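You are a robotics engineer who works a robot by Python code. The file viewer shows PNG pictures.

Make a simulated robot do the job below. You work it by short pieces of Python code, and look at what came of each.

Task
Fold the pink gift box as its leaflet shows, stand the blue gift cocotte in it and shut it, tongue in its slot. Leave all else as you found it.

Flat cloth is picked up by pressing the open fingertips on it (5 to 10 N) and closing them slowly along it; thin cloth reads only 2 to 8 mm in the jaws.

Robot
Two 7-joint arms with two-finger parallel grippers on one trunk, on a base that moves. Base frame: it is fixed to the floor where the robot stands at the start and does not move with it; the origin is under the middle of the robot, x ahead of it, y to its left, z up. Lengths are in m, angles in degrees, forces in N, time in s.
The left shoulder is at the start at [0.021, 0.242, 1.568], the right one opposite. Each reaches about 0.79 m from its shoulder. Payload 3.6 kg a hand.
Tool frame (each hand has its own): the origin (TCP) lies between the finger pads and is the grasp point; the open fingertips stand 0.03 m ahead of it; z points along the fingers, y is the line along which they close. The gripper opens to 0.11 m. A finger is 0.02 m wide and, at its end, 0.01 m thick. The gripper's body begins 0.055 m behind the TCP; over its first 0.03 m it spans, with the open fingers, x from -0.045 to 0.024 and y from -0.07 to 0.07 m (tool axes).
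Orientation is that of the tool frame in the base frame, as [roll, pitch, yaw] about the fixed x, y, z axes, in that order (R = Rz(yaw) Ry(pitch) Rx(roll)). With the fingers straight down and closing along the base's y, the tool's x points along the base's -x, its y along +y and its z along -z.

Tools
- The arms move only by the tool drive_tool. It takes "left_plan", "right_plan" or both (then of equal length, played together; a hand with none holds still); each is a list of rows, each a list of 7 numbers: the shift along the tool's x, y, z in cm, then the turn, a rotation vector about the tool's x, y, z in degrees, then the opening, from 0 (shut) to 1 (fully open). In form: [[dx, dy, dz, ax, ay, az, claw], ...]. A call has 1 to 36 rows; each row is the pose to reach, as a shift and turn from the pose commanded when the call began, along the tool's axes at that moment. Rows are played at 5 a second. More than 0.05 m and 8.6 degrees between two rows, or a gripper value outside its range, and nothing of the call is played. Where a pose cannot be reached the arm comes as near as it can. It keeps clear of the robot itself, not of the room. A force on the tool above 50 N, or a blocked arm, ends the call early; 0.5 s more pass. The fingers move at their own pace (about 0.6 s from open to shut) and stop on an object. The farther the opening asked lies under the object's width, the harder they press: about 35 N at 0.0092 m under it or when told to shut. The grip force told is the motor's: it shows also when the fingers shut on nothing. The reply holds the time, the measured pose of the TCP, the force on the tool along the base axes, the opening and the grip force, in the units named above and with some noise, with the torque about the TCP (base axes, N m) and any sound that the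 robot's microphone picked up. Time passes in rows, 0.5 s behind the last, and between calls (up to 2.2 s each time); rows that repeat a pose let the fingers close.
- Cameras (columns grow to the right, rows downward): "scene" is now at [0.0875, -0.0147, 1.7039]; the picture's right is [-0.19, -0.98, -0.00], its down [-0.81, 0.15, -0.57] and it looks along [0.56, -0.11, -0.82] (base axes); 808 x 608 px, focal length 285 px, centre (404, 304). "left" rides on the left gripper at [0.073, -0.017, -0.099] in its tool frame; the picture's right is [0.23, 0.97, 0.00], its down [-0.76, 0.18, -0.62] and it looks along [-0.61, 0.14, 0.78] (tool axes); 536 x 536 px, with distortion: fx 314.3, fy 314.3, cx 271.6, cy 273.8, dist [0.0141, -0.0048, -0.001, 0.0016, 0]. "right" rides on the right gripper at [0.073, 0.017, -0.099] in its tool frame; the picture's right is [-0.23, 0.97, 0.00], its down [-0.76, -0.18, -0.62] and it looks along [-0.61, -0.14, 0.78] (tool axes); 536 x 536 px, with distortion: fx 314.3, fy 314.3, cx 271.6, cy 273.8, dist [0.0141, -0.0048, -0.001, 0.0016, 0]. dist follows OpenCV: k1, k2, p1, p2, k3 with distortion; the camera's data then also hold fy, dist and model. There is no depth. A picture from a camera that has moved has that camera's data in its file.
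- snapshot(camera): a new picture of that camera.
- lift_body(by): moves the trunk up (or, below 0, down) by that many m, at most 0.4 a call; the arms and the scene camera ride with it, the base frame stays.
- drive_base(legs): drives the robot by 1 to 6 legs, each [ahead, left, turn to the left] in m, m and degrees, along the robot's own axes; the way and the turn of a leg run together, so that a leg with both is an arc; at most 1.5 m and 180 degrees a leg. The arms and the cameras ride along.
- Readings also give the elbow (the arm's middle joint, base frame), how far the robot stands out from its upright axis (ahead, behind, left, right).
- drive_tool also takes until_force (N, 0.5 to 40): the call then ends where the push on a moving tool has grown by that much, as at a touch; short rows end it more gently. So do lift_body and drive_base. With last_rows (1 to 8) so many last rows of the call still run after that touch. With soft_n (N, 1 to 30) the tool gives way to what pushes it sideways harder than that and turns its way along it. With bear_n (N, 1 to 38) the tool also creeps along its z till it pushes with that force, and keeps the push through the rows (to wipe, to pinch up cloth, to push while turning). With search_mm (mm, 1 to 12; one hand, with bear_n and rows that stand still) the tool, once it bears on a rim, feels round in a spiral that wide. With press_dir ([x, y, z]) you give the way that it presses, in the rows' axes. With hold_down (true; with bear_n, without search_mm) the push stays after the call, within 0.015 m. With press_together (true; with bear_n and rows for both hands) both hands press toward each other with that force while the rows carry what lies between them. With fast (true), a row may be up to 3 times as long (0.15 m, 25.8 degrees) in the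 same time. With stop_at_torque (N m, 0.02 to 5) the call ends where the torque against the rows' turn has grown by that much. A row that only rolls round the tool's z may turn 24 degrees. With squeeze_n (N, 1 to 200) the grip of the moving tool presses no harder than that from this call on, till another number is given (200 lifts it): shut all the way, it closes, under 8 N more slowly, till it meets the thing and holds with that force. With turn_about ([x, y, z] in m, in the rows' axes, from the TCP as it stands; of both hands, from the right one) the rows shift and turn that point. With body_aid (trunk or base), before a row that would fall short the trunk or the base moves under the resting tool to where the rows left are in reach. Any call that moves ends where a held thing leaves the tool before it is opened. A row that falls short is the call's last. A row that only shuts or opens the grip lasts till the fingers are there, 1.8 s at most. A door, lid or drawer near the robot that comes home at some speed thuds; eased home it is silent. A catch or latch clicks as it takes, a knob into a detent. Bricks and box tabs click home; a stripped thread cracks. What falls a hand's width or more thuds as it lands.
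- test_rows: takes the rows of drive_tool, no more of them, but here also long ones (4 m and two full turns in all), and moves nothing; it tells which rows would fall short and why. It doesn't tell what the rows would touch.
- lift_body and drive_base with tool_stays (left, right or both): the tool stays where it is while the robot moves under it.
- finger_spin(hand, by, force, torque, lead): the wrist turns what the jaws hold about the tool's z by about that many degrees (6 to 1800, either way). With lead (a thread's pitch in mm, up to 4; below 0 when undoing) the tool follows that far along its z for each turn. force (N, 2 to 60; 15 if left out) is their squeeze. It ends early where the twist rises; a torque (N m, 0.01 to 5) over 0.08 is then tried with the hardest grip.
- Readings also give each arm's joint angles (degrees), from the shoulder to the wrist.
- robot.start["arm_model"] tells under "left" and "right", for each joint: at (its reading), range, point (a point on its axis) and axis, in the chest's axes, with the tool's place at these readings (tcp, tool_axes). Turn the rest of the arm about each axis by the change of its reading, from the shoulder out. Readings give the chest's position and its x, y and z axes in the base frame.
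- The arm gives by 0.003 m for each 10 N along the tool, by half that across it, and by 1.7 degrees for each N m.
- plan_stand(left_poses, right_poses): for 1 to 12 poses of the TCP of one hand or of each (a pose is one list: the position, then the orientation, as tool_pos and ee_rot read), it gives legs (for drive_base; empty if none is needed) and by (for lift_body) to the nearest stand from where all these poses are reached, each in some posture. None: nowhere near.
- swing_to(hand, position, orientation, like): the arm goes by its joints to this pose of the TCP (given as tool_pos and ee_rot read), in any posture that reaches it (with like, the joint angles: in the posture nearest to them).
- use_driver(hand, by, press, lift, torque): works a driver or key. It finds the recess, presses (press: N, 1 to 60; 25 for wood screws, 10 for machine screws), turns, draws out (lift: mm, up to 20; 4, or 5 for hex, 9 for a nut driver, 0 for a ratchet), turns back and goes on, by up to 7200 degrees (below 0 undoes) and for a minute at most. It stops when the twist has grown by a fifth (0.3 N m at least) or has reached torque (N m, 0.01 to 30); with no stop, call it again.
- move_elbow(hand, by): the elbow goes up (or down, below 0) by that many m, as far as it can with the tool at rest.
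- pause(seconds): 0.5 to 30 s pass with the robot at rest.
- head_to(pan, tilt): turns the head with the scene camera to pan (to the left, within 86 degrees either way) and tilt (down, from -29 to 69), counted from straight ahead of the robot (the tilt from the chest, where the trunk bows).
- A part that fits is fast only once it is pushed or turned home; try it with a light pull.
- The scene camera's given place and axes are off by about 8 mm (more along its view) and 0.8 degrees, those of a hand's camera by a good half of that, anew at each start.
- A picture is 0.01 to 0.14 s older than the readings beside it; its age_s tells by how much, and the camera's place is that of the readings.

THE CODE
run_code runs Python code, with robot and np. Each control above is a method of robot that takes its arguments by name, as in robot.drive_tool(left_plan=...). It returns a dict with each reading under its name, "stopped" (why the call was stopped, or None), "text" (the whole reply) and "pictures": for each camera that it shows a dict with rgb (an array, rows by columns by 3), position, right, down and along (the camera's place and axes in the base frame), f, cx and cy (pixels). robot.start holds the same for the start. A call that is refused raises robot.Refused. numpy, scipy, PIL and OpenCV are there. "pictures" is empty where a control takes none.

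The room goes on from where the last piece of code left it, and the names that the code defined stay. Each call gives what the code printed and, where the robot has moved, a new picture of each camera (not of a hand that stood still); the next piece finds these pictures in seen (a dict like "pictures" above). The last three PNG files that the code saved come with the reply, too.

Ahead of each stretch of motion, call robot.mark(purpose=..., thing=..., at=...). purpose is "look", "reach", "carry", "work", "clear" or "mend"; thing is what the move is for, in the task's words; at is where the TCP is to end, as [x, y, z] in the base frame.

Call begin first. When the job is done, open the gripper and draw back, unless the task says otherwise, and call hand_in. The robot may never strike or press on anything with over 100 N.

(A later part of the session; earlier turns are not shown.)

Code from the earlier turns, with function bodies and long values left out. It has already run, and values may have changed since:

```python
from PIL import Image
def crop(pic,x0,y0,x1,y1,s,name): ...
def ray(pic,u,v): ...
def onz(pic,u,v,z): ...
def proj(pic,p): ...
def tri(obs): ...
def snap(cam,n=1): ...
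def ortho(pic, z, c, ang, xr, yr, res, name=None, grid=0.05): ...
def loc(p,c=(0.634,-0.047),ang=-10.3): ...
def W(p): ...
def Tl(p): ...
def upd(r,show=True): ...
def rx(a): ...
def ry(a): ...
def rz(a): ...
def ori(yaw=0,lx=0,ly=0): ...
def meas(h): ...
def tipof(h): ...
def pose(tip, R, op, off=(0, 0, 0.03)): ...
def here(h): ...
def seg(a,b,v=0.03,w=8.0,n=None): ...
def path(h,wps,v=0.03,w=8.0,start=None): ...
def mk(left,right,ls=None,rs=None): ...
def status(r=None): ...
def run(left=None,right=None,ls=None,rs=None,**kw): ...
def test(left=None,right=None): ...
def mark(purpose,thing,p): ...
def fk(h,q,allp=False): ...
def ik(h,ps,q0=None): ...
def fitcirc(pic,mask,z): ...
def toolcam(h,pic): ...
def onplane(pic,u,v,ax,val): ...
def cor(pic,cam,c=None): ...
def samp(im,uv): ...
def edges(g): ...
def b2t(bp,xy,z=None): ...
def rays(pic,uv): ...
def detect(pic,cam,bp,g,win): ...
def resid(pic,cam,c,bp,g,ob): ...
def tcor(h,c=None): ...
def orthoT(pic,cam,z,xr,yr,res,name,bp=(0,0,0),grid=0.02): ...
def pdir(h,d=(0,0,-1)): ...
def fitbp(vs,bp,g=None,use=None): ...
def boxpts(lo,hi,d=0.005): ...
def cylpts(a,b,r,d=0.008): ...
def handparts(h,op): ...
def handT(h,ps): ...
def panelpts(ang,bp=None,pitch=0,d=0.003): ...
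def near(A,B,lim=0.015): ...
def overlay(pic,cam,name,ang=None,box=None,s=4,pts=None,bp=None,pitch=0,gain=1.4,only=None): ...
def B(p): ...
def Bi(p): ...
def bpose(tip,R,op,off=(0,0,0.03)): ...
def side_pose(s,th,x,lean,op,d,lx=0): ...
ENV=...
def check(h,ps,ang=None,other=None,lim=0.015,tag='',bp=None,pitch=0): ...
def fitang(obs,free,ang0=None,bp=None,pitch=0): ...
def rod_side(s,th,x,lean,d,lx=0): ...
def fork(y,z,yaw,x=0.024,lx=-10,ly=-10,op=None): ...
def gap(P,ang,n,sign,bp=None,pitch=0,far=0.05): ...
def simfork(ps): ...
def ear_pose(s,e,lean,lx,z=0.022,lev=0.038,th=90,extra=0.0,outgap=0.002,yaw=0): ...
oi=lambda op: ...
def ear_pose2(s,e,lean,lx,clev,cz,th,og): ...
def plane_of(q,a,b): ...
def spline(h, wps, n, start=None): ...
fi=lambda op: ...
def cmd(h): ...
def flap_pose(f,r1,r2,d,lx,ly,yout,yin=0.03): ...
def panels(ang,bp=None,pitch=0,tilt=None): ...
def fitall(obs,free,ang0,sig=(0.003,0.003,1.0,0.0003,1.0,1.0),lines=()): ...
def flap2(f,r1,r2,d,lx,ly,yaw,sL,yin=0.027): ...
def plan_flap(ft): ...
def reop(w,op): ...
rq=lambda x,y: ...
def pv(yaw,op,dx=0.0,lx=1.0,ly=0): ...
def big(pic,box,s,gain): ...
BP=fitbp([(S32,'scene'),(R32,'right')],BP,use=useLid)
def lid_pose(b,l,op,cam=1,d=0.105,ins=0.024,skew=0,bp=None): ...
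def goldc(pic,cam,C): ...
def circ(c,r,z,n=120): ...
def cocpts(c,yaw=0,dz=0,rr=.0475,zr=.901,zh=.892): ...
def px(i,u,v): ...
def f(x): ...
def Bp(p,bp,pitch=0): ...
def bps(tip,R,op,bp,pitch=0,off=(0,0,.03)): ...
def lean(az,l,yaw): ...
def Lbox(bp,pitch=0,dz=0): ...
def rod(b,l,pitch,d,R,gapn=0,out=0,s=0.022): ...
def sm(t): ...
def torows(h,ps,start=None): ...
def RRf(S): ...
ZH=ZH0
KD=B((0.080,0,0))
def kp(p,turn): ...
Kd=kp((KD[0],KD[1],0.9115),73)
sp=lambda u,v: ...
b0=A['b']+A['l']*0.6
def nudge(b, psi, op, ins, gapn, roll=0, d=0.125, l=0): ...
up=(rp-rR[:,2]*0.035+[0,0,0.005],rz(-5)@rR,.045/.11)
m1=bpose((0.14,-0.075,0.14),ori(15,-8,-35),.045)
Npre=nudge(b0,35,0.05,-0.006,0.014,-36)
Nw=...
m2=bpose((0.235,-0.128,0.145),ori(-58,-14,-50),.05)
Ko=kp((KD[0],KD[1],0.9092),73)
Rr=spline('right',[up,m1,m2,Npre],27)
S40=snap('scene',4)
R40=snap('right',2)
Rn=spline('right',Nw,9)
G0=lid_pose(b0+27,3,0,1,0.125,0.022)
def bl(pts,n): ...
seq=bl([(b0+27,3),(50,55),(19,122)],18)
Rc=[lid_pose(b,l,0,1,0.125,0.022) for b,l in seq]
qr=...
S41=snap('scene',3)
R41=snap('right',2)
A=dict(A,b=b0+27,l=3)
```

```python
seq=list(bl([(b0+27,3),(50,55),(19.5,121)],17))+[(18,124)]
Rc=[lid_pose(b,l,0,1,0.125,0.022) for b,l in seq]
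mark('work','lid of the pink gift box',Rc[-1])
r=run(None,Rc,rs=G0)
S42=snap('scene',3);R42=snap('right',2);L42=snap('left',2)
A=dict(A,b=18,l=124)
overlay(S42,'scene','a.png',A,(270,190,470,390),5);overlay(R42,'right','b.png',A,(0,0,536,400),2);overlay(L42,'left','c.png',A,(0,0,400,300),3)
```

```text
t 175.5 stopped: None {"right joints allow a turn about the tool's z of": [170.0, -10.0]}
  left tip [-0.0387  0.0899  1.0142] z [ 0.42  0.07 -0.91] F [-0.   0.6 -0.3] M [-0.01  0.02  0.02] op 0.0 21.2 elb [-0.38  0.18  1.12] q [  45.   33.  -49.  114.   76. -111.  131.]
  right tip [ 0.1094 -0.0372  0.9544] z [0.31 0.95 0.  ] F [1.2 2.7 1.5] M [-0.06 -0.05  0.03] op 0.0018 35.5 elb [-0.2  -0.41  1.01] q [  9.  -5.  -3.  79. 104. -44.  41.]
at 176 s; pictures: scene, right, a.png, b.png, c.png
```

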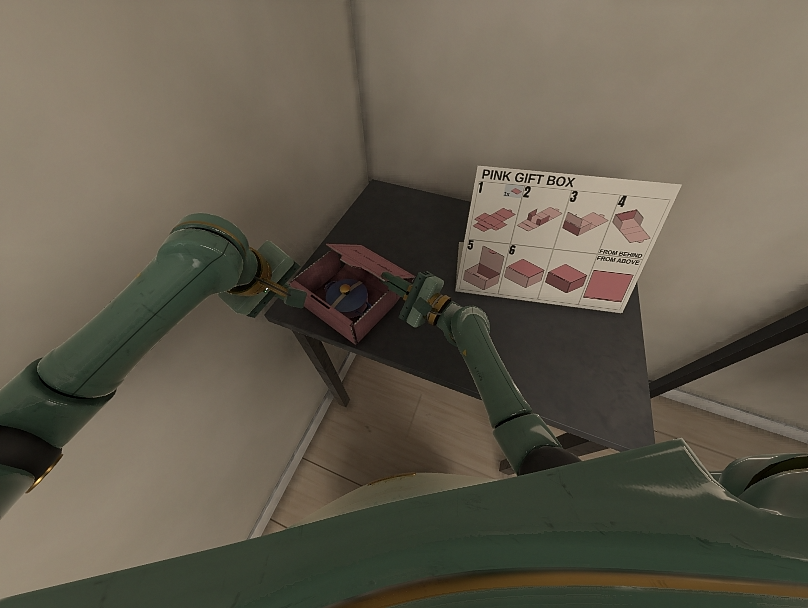

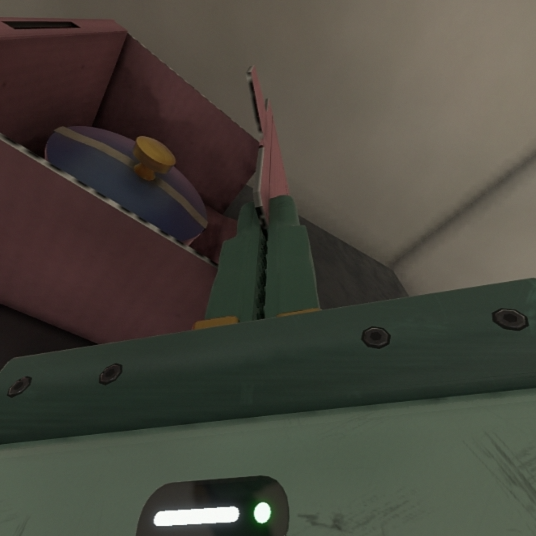

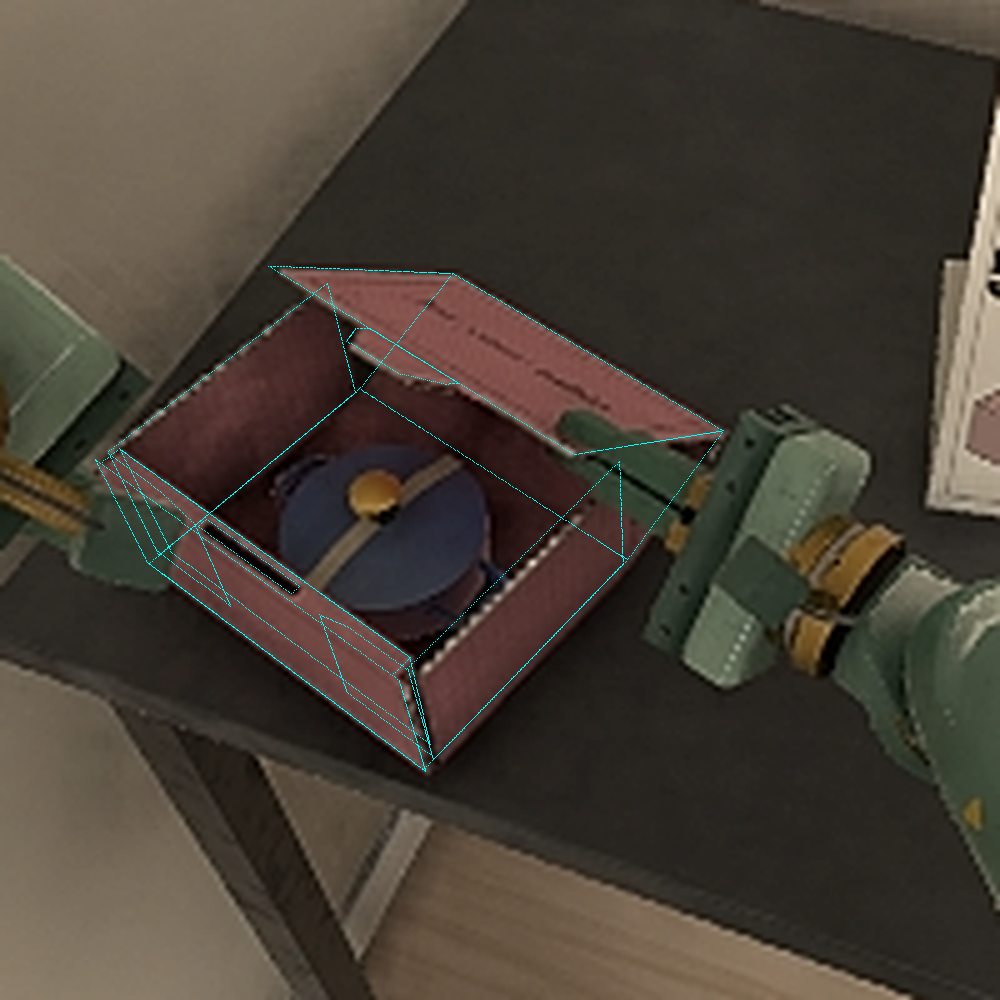

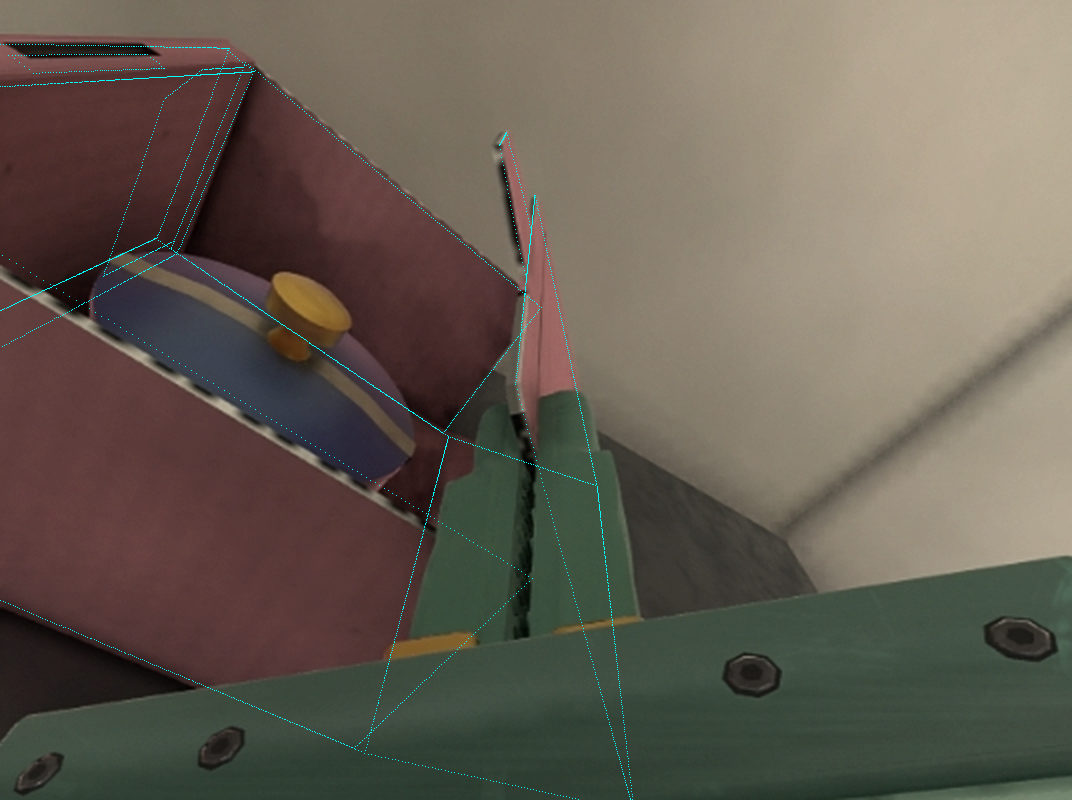

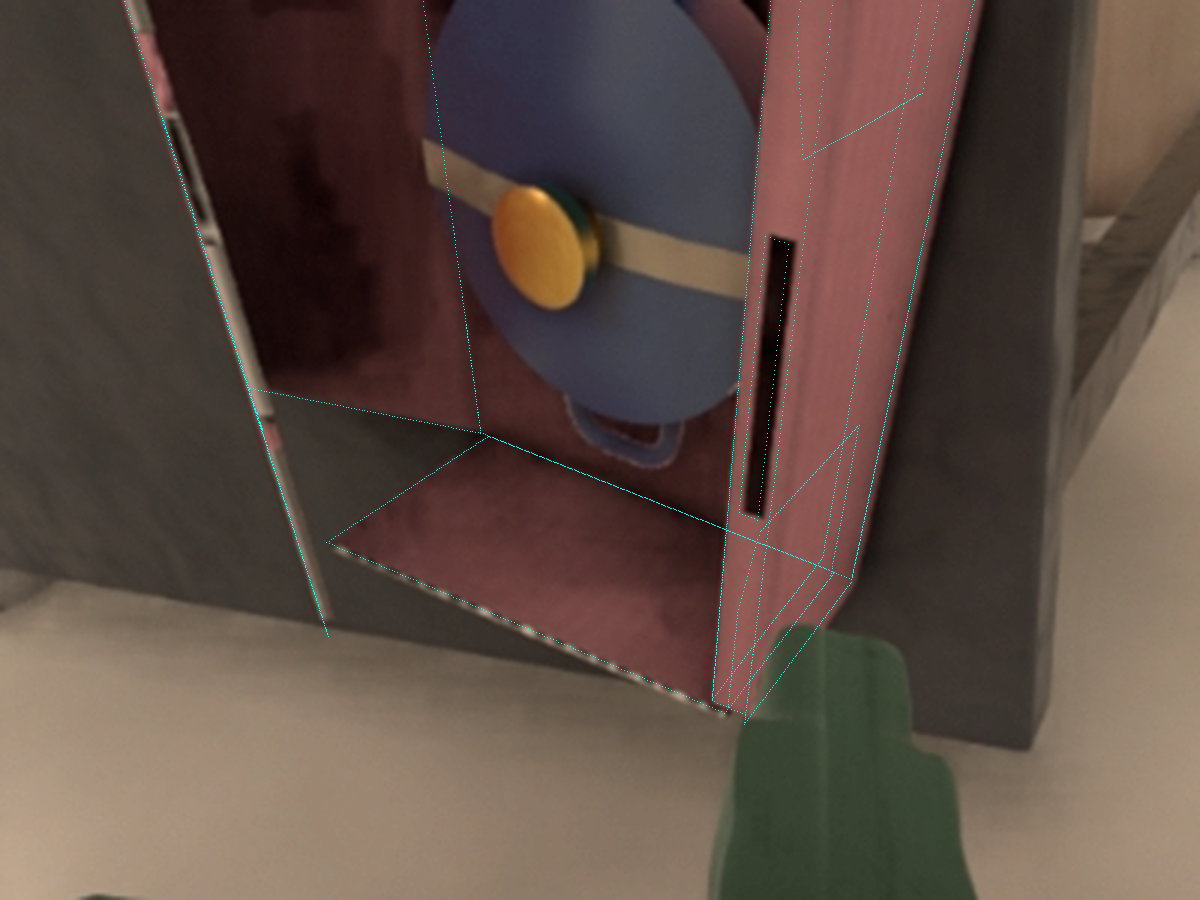

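```python
RL=ori(90,-20,-7)
def Ltong(b,l,th,rho=0.0185,gapn=0,y=0.0):
    S=np.radians(b+l);c=np.array([0.1526+0.086*np.cos(np.radians(b))+0.147*np.cos(S),y,0.086*np.sin(np.radians(b))+0.147*np.sin(S)])
    a=np.radians(th);e=np.array([np.cos(a),0,np.sin(a)]);n=np.array([np.sin(a),0,-np.cos(a)]);sg=np.sign(RL[0,1])
    if th<=200: return bpose(c+e*0.029+n*(0.0015+gapn),RL,0,(0,sg*(0.008-(0.029-rho)),0.0295))
    return bpose(c+e*rho+n*(0.0015+gapn),RL,0,(0,sg*0.008,0.0295))
LP=lambda b,l,op=0:lid_pose(b,l,op,1,0.125,0.022)
s1=bl([(18,124),(50,100),(86,76)],11)
Rr=[LP(b,l) for b,l in s1]
Lr=[here('left')]*3+spline('left',[bpose((-0.022,0.001,0.163),RL,0),Ltong(86,76,162,gapn=0.006)],8)
st=[dict(A,b=b,l=l,t=0) for b,l in s1]
for i in range(1,13):
    u=i/12;b=86+4*sm(u);l=76+1.5*u;th=162+(264-162)*(i-1)/11
    Rr.append(LP(b,l));Lr.append(Ltong(b,l,th));st.append(dict(A,b=b,l=l,t=th-b-l))
ql=qr=None
for i in list(range(1,22,2))+[22]:
    a=ik('left',Lr[i],ql);c=ik('right',Rr[i],qr);ql,qr=a[0],c[0];print(i,a[:3],c[:2]);check('left',Lr[i],st[i],Rr[i])
R_,p_,_=panels(st[-1])['t'];print(Bi(p_),Bi(p_+R_[:,0]*.029))
test(Lr,Rr)
```

```text
1 (array([  45.,   33.,  -49.,  113.,   77., -111.,  131.]), 0.0, array([-0.38,  0.18,  1.12])) (array([  7.,  -6.,  -4.,  83.,  99., -42.,  42.]), 0.0)
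 |hand  |env  |box 
3 (array([  46.,   32.,  -49.,  111.,   79., -112.,  131.]), 0.0, array([-0.38,  0.18,  1.13])) (array([  5.,  -7.,  -6.,  87.,  95., -41.,  42.]), 0.0)
 |hand  |env  |box 
5 (array([  48.,   30.,  -49.,  107.,   82., -112.,  130.]), 0.0, array([-0.36,  0.18,  1.13])) (array([  3.,  -8.,  -7.,  90.,  91., -40.,  40.]), 0.0)
 |hand  |env  |box 
7 (array([  49.,   28.,  -49.,  104.,   83., -112.,  130.]), 0.0, array([-0.35,  0.17,  1.13])) (array([  1., -10.,  -8.,  92.,  89., -39.,  36.]), 0.0)
 |hand  |env  |box 
9 (array([  49.,   27.,  -49.,  102.,   80., -111.,  128.]), 0.0, array([-0.35,  0.17,  1.13])) (array([ -2., -12.,  -9.,  93.,  88., -38.,  30.]), 0.0)
 |hand  |env  |box 
11 (array([  48.,   26.,  -49.,  101.,   78., -109.,  127.]), 0.0, array([-0.35,  0.16,  1.12])) (array([ -3., -13., -10.,  93.,  88., -38.,  25.]), 0.0)
 |hand  |env  |box f+/t:1 f-/t:2
13 (array([  46.,   26.,  -49.,  101.,   76., -107.,  125.]), 0.0, array([-0.35,  0.16,  1.12])) (array([ -3., -13., -10.,  92.,  88., -38.,  24.]), 0.0)
 |hand  |env  |box f+/t:1 f-/t:1
15 (array([  45.,   26.,  -49.,  100.,   74., -105.,  124.]), 0.0, array([-0.36,  0.16,  1.11])) (array([ -3., -13., -10.,  92.,  89., -38.,  22.]), 0.0)
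 |hand  |env  |box f-/t:0 f+/t:1
17 (array([  44.,   26.,  -50.,   99.,   73., -104.,  122.]), 0.0, array([-0.36,  0.16,  1.11])) (array([ -3., -13., -10.,  92.,  90., -38.,  19.]), 0.0)
 |hand  |env  |box f-/t:1 f+/t:3
19 (array([  43.,   26.,  -50.,   98.,   72., -102.,  121.]), 0.0, array([-0.36,  0.16,  1.1 ])) (array([ -3., -13., -10.,  91.,  90., -37.,  17.]), 0.0)
 |hand  |env  |box f-/t:1 f+/t:5
21 (array([  44.,   25.,  -50.,   97.,   71., -101.,  121.]), 0.0, array([-0.36,  0.15,  1.1 ])) (array([ -4., -13., -10.,  91.,  91., -37.,  15.]), 0.0)
 |hand  |env  |box f-/t:1 f+/t:8
22 (array([  44.,   25.,  -51.,   96.,   71., -101.,  120.]), 0.0, array([-0.35,  0.15,  1.1 ])) (array([ -4., -13., -10.,  91.,  91., -37.,  15.]), 0.0)
 |hand  |env  |box f-/t:1
[0.0091 0.     0.1178] [ 0.0061 -0.      0.089 ]
test: every row is in reach
at 176 s; pictures: scene
```

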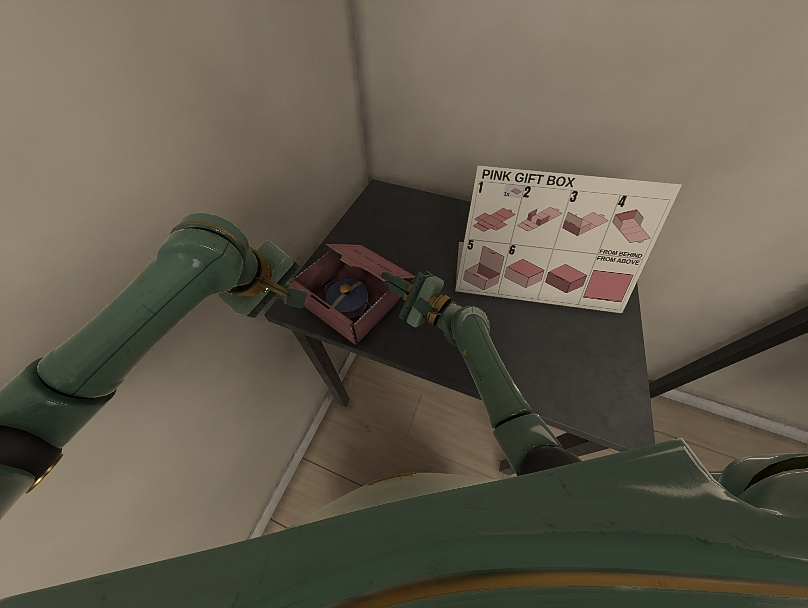

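```python
mark('work','tongue of the pink gift box',Lr[-1])
r=run(Lr,Rr,rs=Rc[-1]);Lc,Rcm=Lr[-1],Rr[-1]
S43=snap('scene',3);R43=snap('right',3);L43=snap('left',3)
A=st[-1]
overlay(S43,'scene','a.png',A,(250,200,450,400),5);overlay(R43,'right','b.png',A,(140,80,320,260),6,gain=1.7);overlay(L43,'left','c.png',A,(150,80,350,300),5,gain=1.6)
```

```text
t 180.5 stopped: None {"left joints allow a turn about the tool's z of": [300.0, -80.0], "right joints allow a turn about the tool's z of": [220.0, -10.0]}
  left tip [0.0016 0.0778 0.9457] z [ 0.36 -0.   -0.93] F [-1.2  1.8  1.9] M [ 0.01 -0.04  0.02] op 0.0 21.5 elb [-0.35  0.15  1.1 ] q [  44.   25.  -51.   96.   70. -100.  120.]
  right tip [ 0.0087 -0.0057  0.965 ] z [ 0.32  0.95 -0.  ] F [ 1.9 -1.4 -0.3] M [ 0.01 -0.09 -0.26] op 0.0018 34.8 elb [-0.24 -0.44  1.  ] q [ -1.  -3. -21.  91.  97. -23.  13.]
at 181 s; pictures: scene, right, left, a.png, b.png, c.png
```

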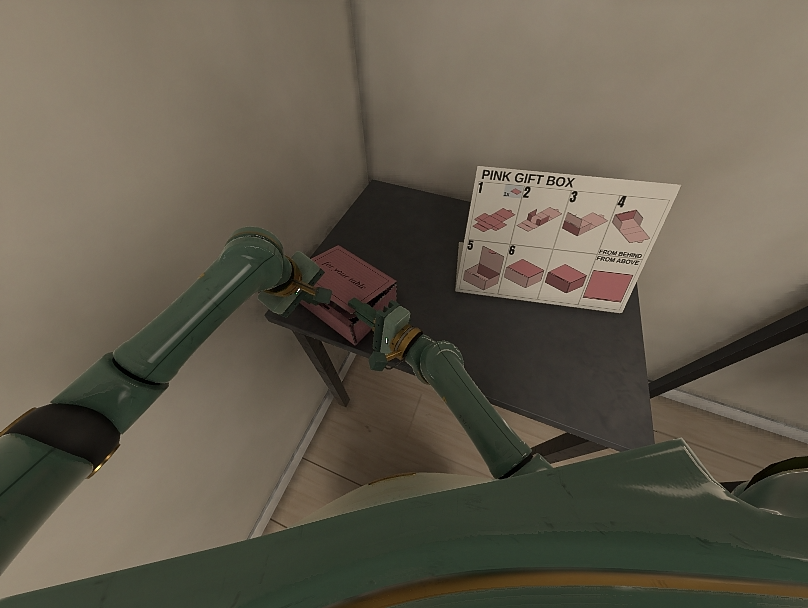

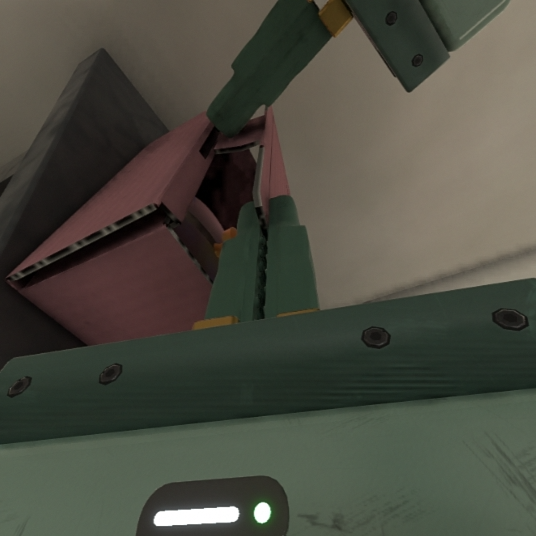

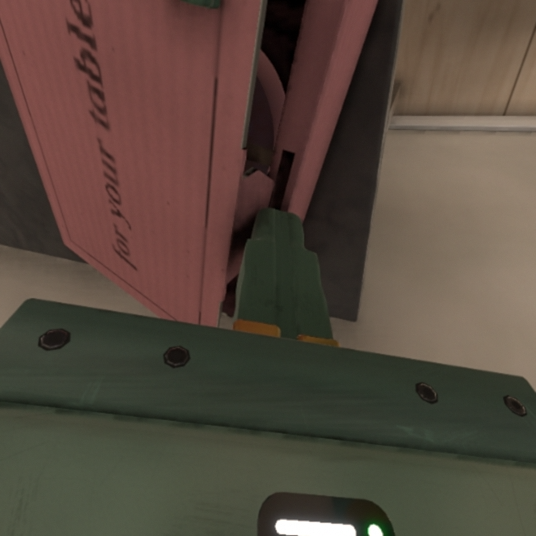

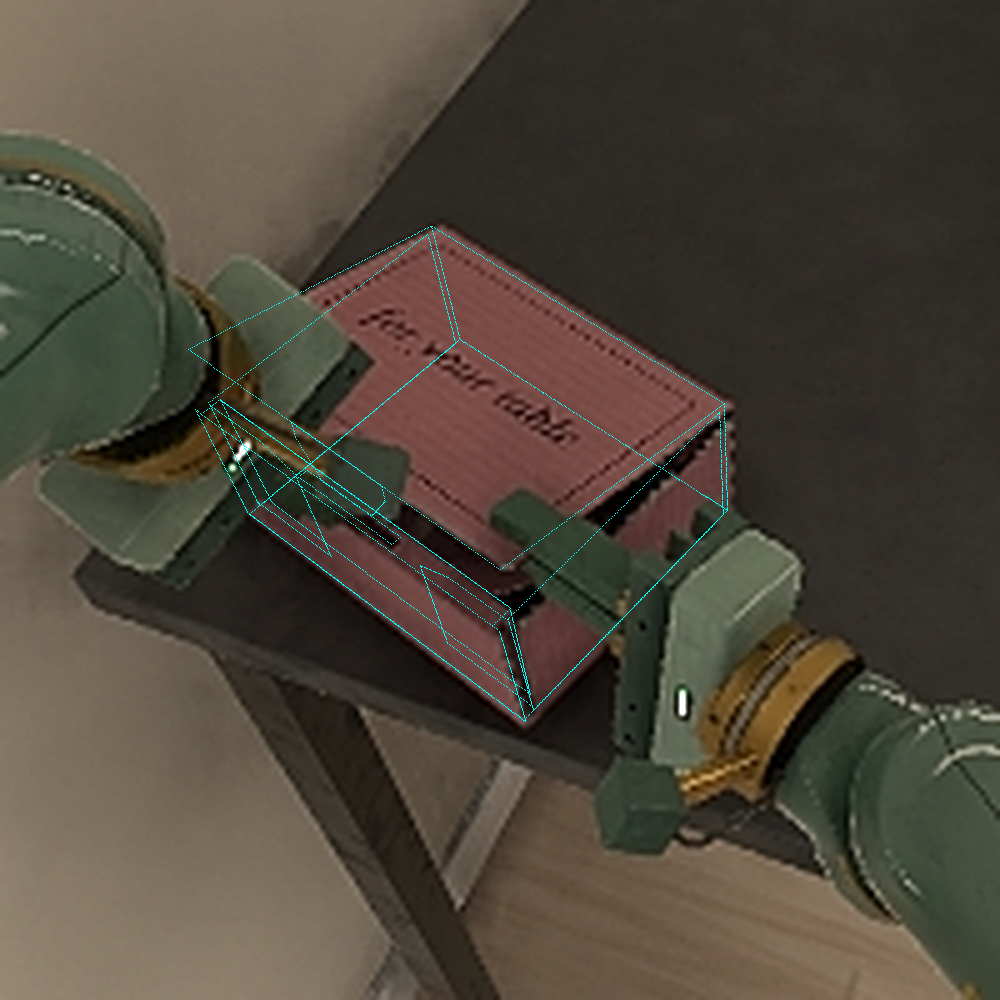

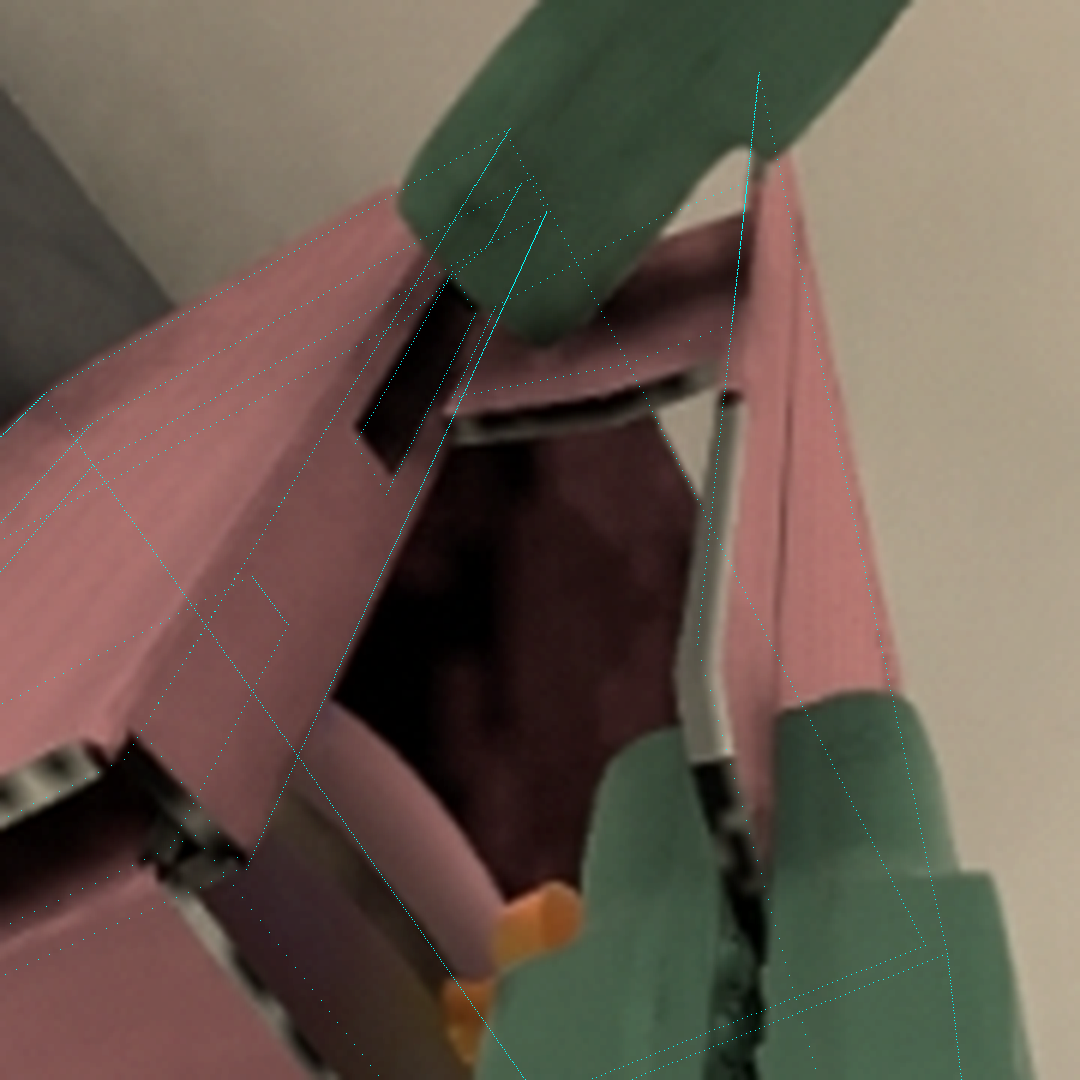

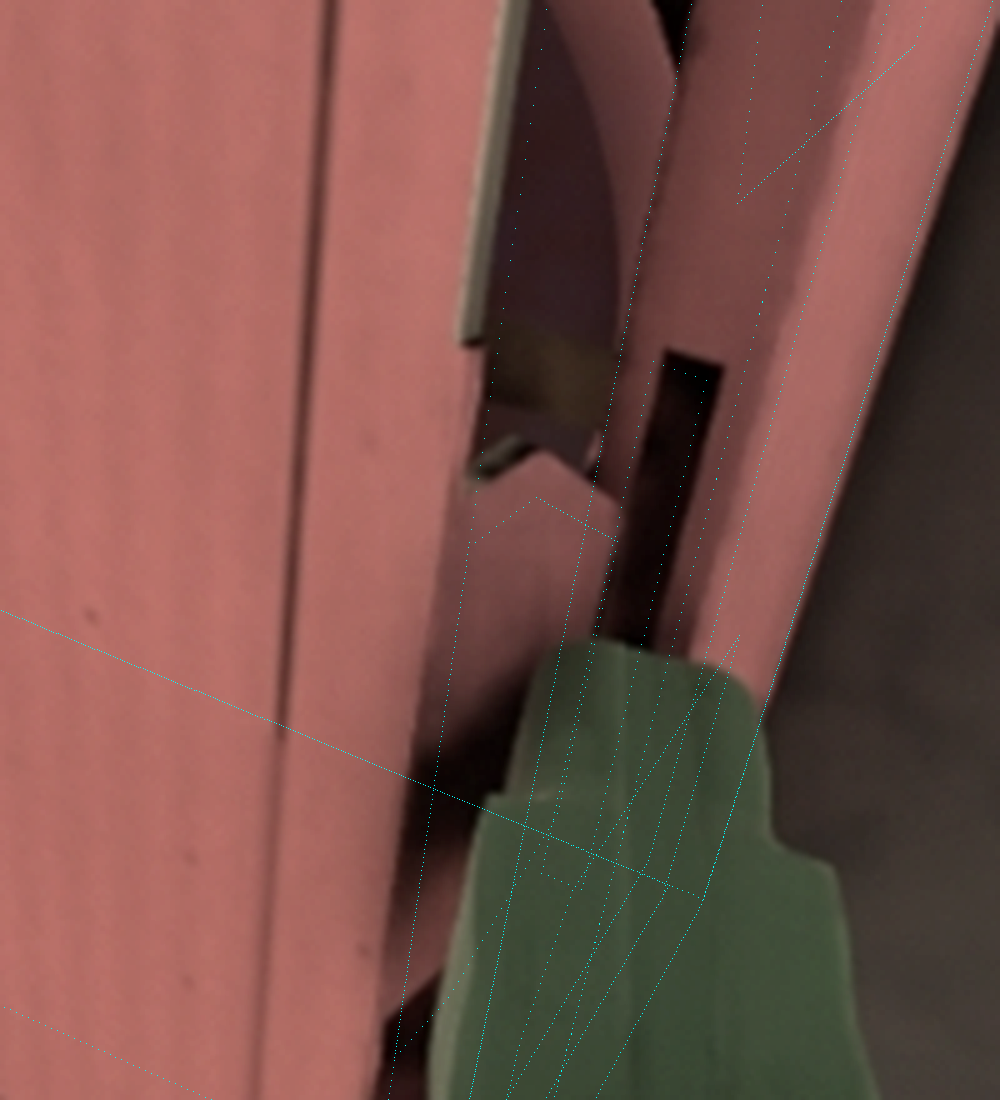

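```python
qL,qR=cor(L43,'left'),cor(R43,'right')
def T2(l,r): p,e=tri([(qL,150+l[0]/5,80+l[1]/5),(qR,140+r[0]/6,80+r[1]/6)]);return Bi(p).round(4),e
print('tip outer R',T2((622,503),(445,411)));print('shoulder',T2((542,450),(630,387)))
print('slot rear R',T2((666,350),(394,473)));print('slot front R',T2((723,367),(357,428)))
print('notch',T2((460,346),(742,394)))
print(Bi(tipof('left')),Bi(Lc[0]+Lc[1][:,2]*.03),Bi(tipof('right')),Bi(Rcm[0]+Rcm[1][:,2]*.03))
```

```text
tip outer R (array([ 0.0063, -0.0196,  0.0887]), [0.0002, 0.0002])
shoulder (array([ 0.0086, -0.0319,  0.1079]), [0.0004, 0.0004])
slot rear R (array([ 0.0063, -0.0324,  0.0855]), [0.0001, 0.0001])
slot front R (array([ 0.0015, -0.0323,  0.0847]), [0.0, 0.0])
notch (array([ 0.0113, -0.0422,  0.1182]), [0.0002, 0.0002])
[-0.0016  0.0011  0.0942] [-0.0017  0.0004  0.0964] [ 0.0316 -0.0759  0.1135] [ 0.0306 -0.0743  0.1131]
at 181 s; pictures: none, as the robot has not moved
```

```python
def sh(P,d,op=None): return (P[0]+rz(BP[2])@np.array(d,float),P[1],P[2] if op is None else op/.11)
L2_=sh(Lc,(-0.0025,0.0005,-0.0018));R2_=sh(LP(90,78.35),(0,0.001,0))
r=run(seg(Lc,L2_,n=2),seg(Rcm,R2_,n=2),Lc,Rcm);Lc,Rcm=L2_,R2_
R44=snap('right',3);L44=snap('left',3);qL,qR=cor(L44,'left'),cor(R44,'right')
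Image.fromarray(big(R44,(140,80,320,200),6,1.8)).save('a.png');Image.fromarray(big(L44,(150,80,350,260),5,1.7)).save('b.png')
print(Bi(tipof('left')),Bi(tipof('right')))
```

```text
t 181.4 stopped: None {"left joints allow a turn about the tool's z of": [300.0, -80.0], "right joints allow a turn about the tool's z of": [220.0, 0.0]}
  left tip [-0.0009  0.077   0.9441] z [ 0.36 -0.   -0.93] F [-1.4  1.1  1.2] M [0.   0.03 0.  ] op 0.0 21.2 elb [-0.36  0.15  1.1 ] q [  43.   25.  -50.   96.   70. -100.  120.]
  right tip [ 0.0094 -0.0055  0.962 ] z [ 0.32  0.95 -0.  ] F [ 0.7 -2.3 -0.2] M [ 0.02 -0.09 -0.26] op 0.0018 34.7 elb [-0.24 -0.44  1.  ] q [ -1.  -3. -21.  90.  98. -24.  11.]
[-0.0037 -0.0005  0.0926] [ 0.0321 -0.0755  0.1105]
at 181 s; pictures: scene, a.png, b.png
```

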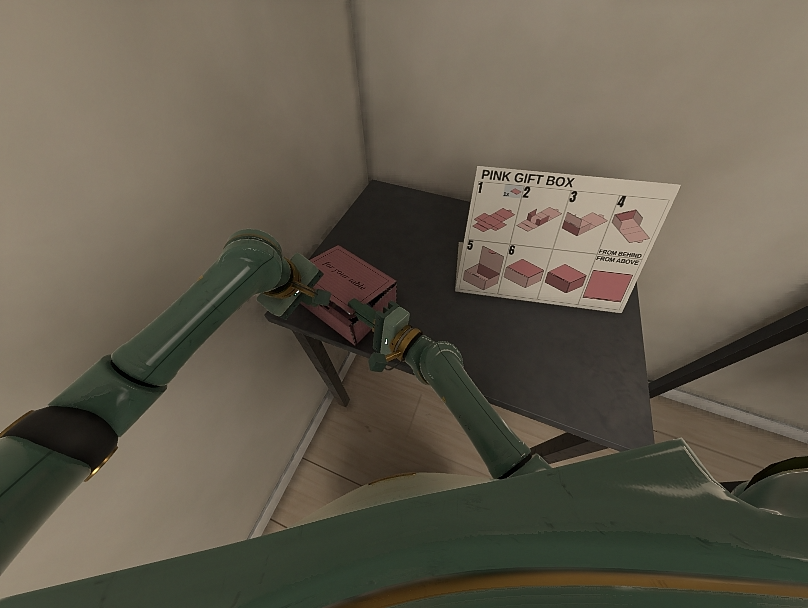

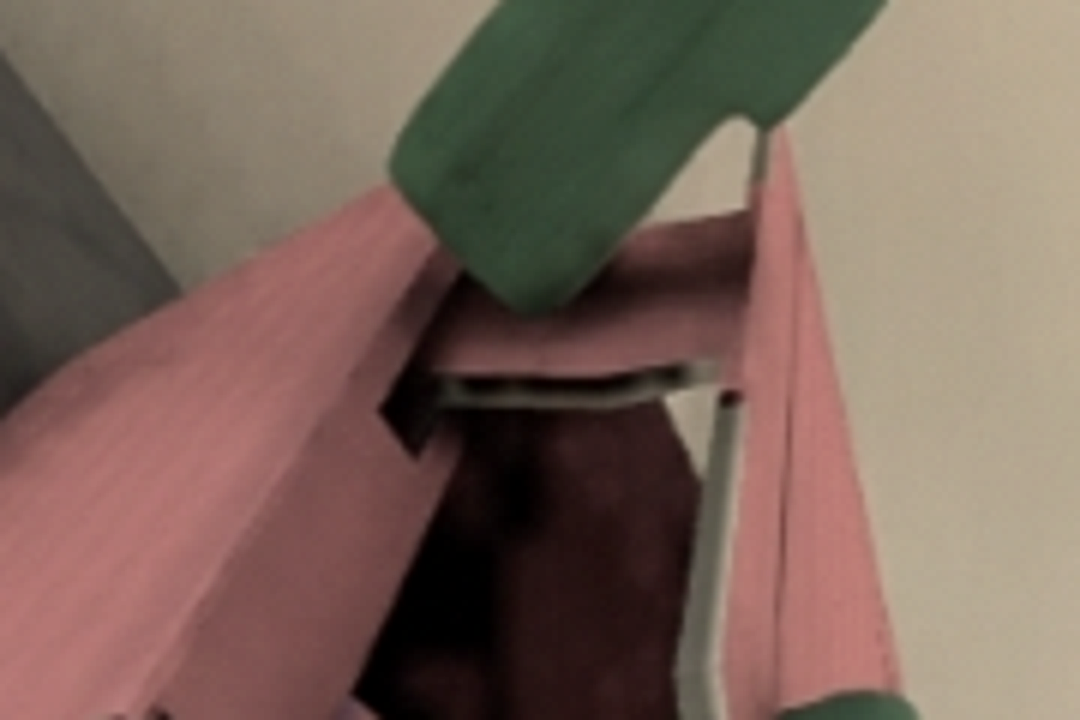

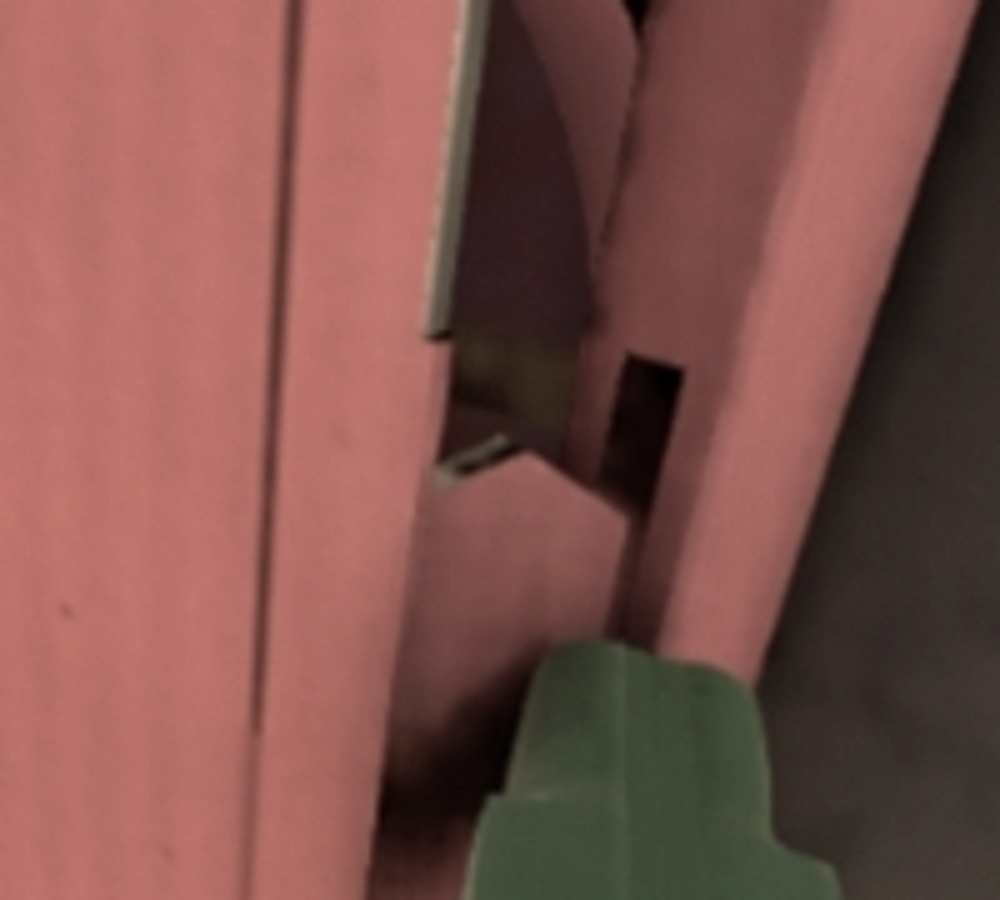

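```python
print('tip outer R',T2((628,519),(425,373)));print('slot rear R',T2((626,352),(417,460)));print('slot front R',T2((684,371),(379,411)));print('notch',T2((425,338),(742,396)))
P=sh(LP(90.5,84.3,.003),(0,0.001,0));check('right',P,dict(A,b=90.5,l=84.3,t=90,sR=87))
H=handT('right',P);PP=panelpts(dict(A,b=90.5,l=84.3,t=90,sR=87),None,0)
print([ (k,Bi(v[np.argmin(v[:,2])]).round(4)) for k,v in H.items()])
print('side wall top front corner',Bi(onz(cor(R43,'right'),140+160/6,80+872/6,ZH+.083)))
```

```text
tip outer R (array([ 0.0027, -0.0184,  0.0867]), [0.0007, 0.0007])
slot rear R (array([ 0.0062, -0.0322,  0.0862]), [0.0006, 0.0006])
slot front R (array([ 0.0013, -0.032 ,  0.0853]), [0.0006, 0.0006])
notch (array([ 0.011 , -0.0419,  0.1165]), [0.0007, 0.0007])
 |hand  |env  |box f-/sR:1 f+/l:2 f-/l:2 f-/in:7 f-/rim:7
[('f+', array([ 0.0395, -0.1583,  0.0977])), ('f-', array([ 0.0376, -0.1583,  0.0778])), ('body', array([ 0.0667, -0.2033,  0.0335])), ('wrist', array([ 0.0262, -0.2483,  0.0453])), ('cam', array([-0.0056, -0.2293,  0.0938]))]
side wall top front corner [ 0.0056 -0.1024  0.083 ]
at 181 s; pictures: none, as the robot has not moved
```

```python
Rr=[sh(LP(b,l),(0,0.001,0)) for b,l in((90.3,78.8),(90.6,79.3),(90.8,80.0),(91,81),(91,82),(91,82.8),(91,83.2))]
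Ltop=bpose((0.023,0.0,0.1068),RL,0)
Lr=[sh(Lc,(-0.0003,0,-0.0018)),sh(Lc,(-0.0008,0,-0.0034)),sh(Lc,(-0.004,0,-0.003)),sh(Lc,(-0.005,0,0.006)),sh(Lc,(-0.002,0,0.017)),bpose((0.006,0,0.116),RL,0),bpose((0.018,0,0.114),RL,0),Ltop]
mark('work','tongue into its slot',Rr[-1])
r=run(Lr,Rr,Lc,Rcm,until_force=9)
if not r['stopped']: Lc,Rcm=Lr[-1],Rr[-1]
R45=snap('right',3);L45=snap('left',3);qL,qR=cor(L45,'left'),cor(R45,'right')
Image.fromarray(big(R45,(140,80,320,280),6,1.8)).save('a.png');Image.fromarray(big(L45,(150,80,350,260),5,1.7)).save('b.png')
print(Bi(tipof('left')),Bi(tipof('right')))
```

```text
t 184.5 stopped: None {"left joints allow a turn about the tool's z of": [300.0, -70.0], "right joints allow a turn about the tool's z of": [220.0, 0.0]}
  left tip [0.0247 0.0679 0.9564] z [ 0.36 -0.   -0.93] F [-0.2 -0.4  0.7] M [-0.01  0.02 -0.02] op 0.0 21.6 elb [-0.34  0.14  1.11] q [  47.   21.  -51.   91.   71. -101.  120.]
  right tip [ 0.0051 -0.0028  0.9487] z [0.32 0.95 0.  ] F [ 1.6 -2.7  1.5] M [-0.08 -0.2  -0.41] op 0.0018 35.6 elb [-0.24 -0.44  1.01] q [ -0.  -3. -21.  87. 105. -24.  -3.]
[ 0.0234 -0.0011  0.1049] [ 0.0272 -0.0743  0.0972]
at 184 s; pictures: scene, right, left, a.png, b.png
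```

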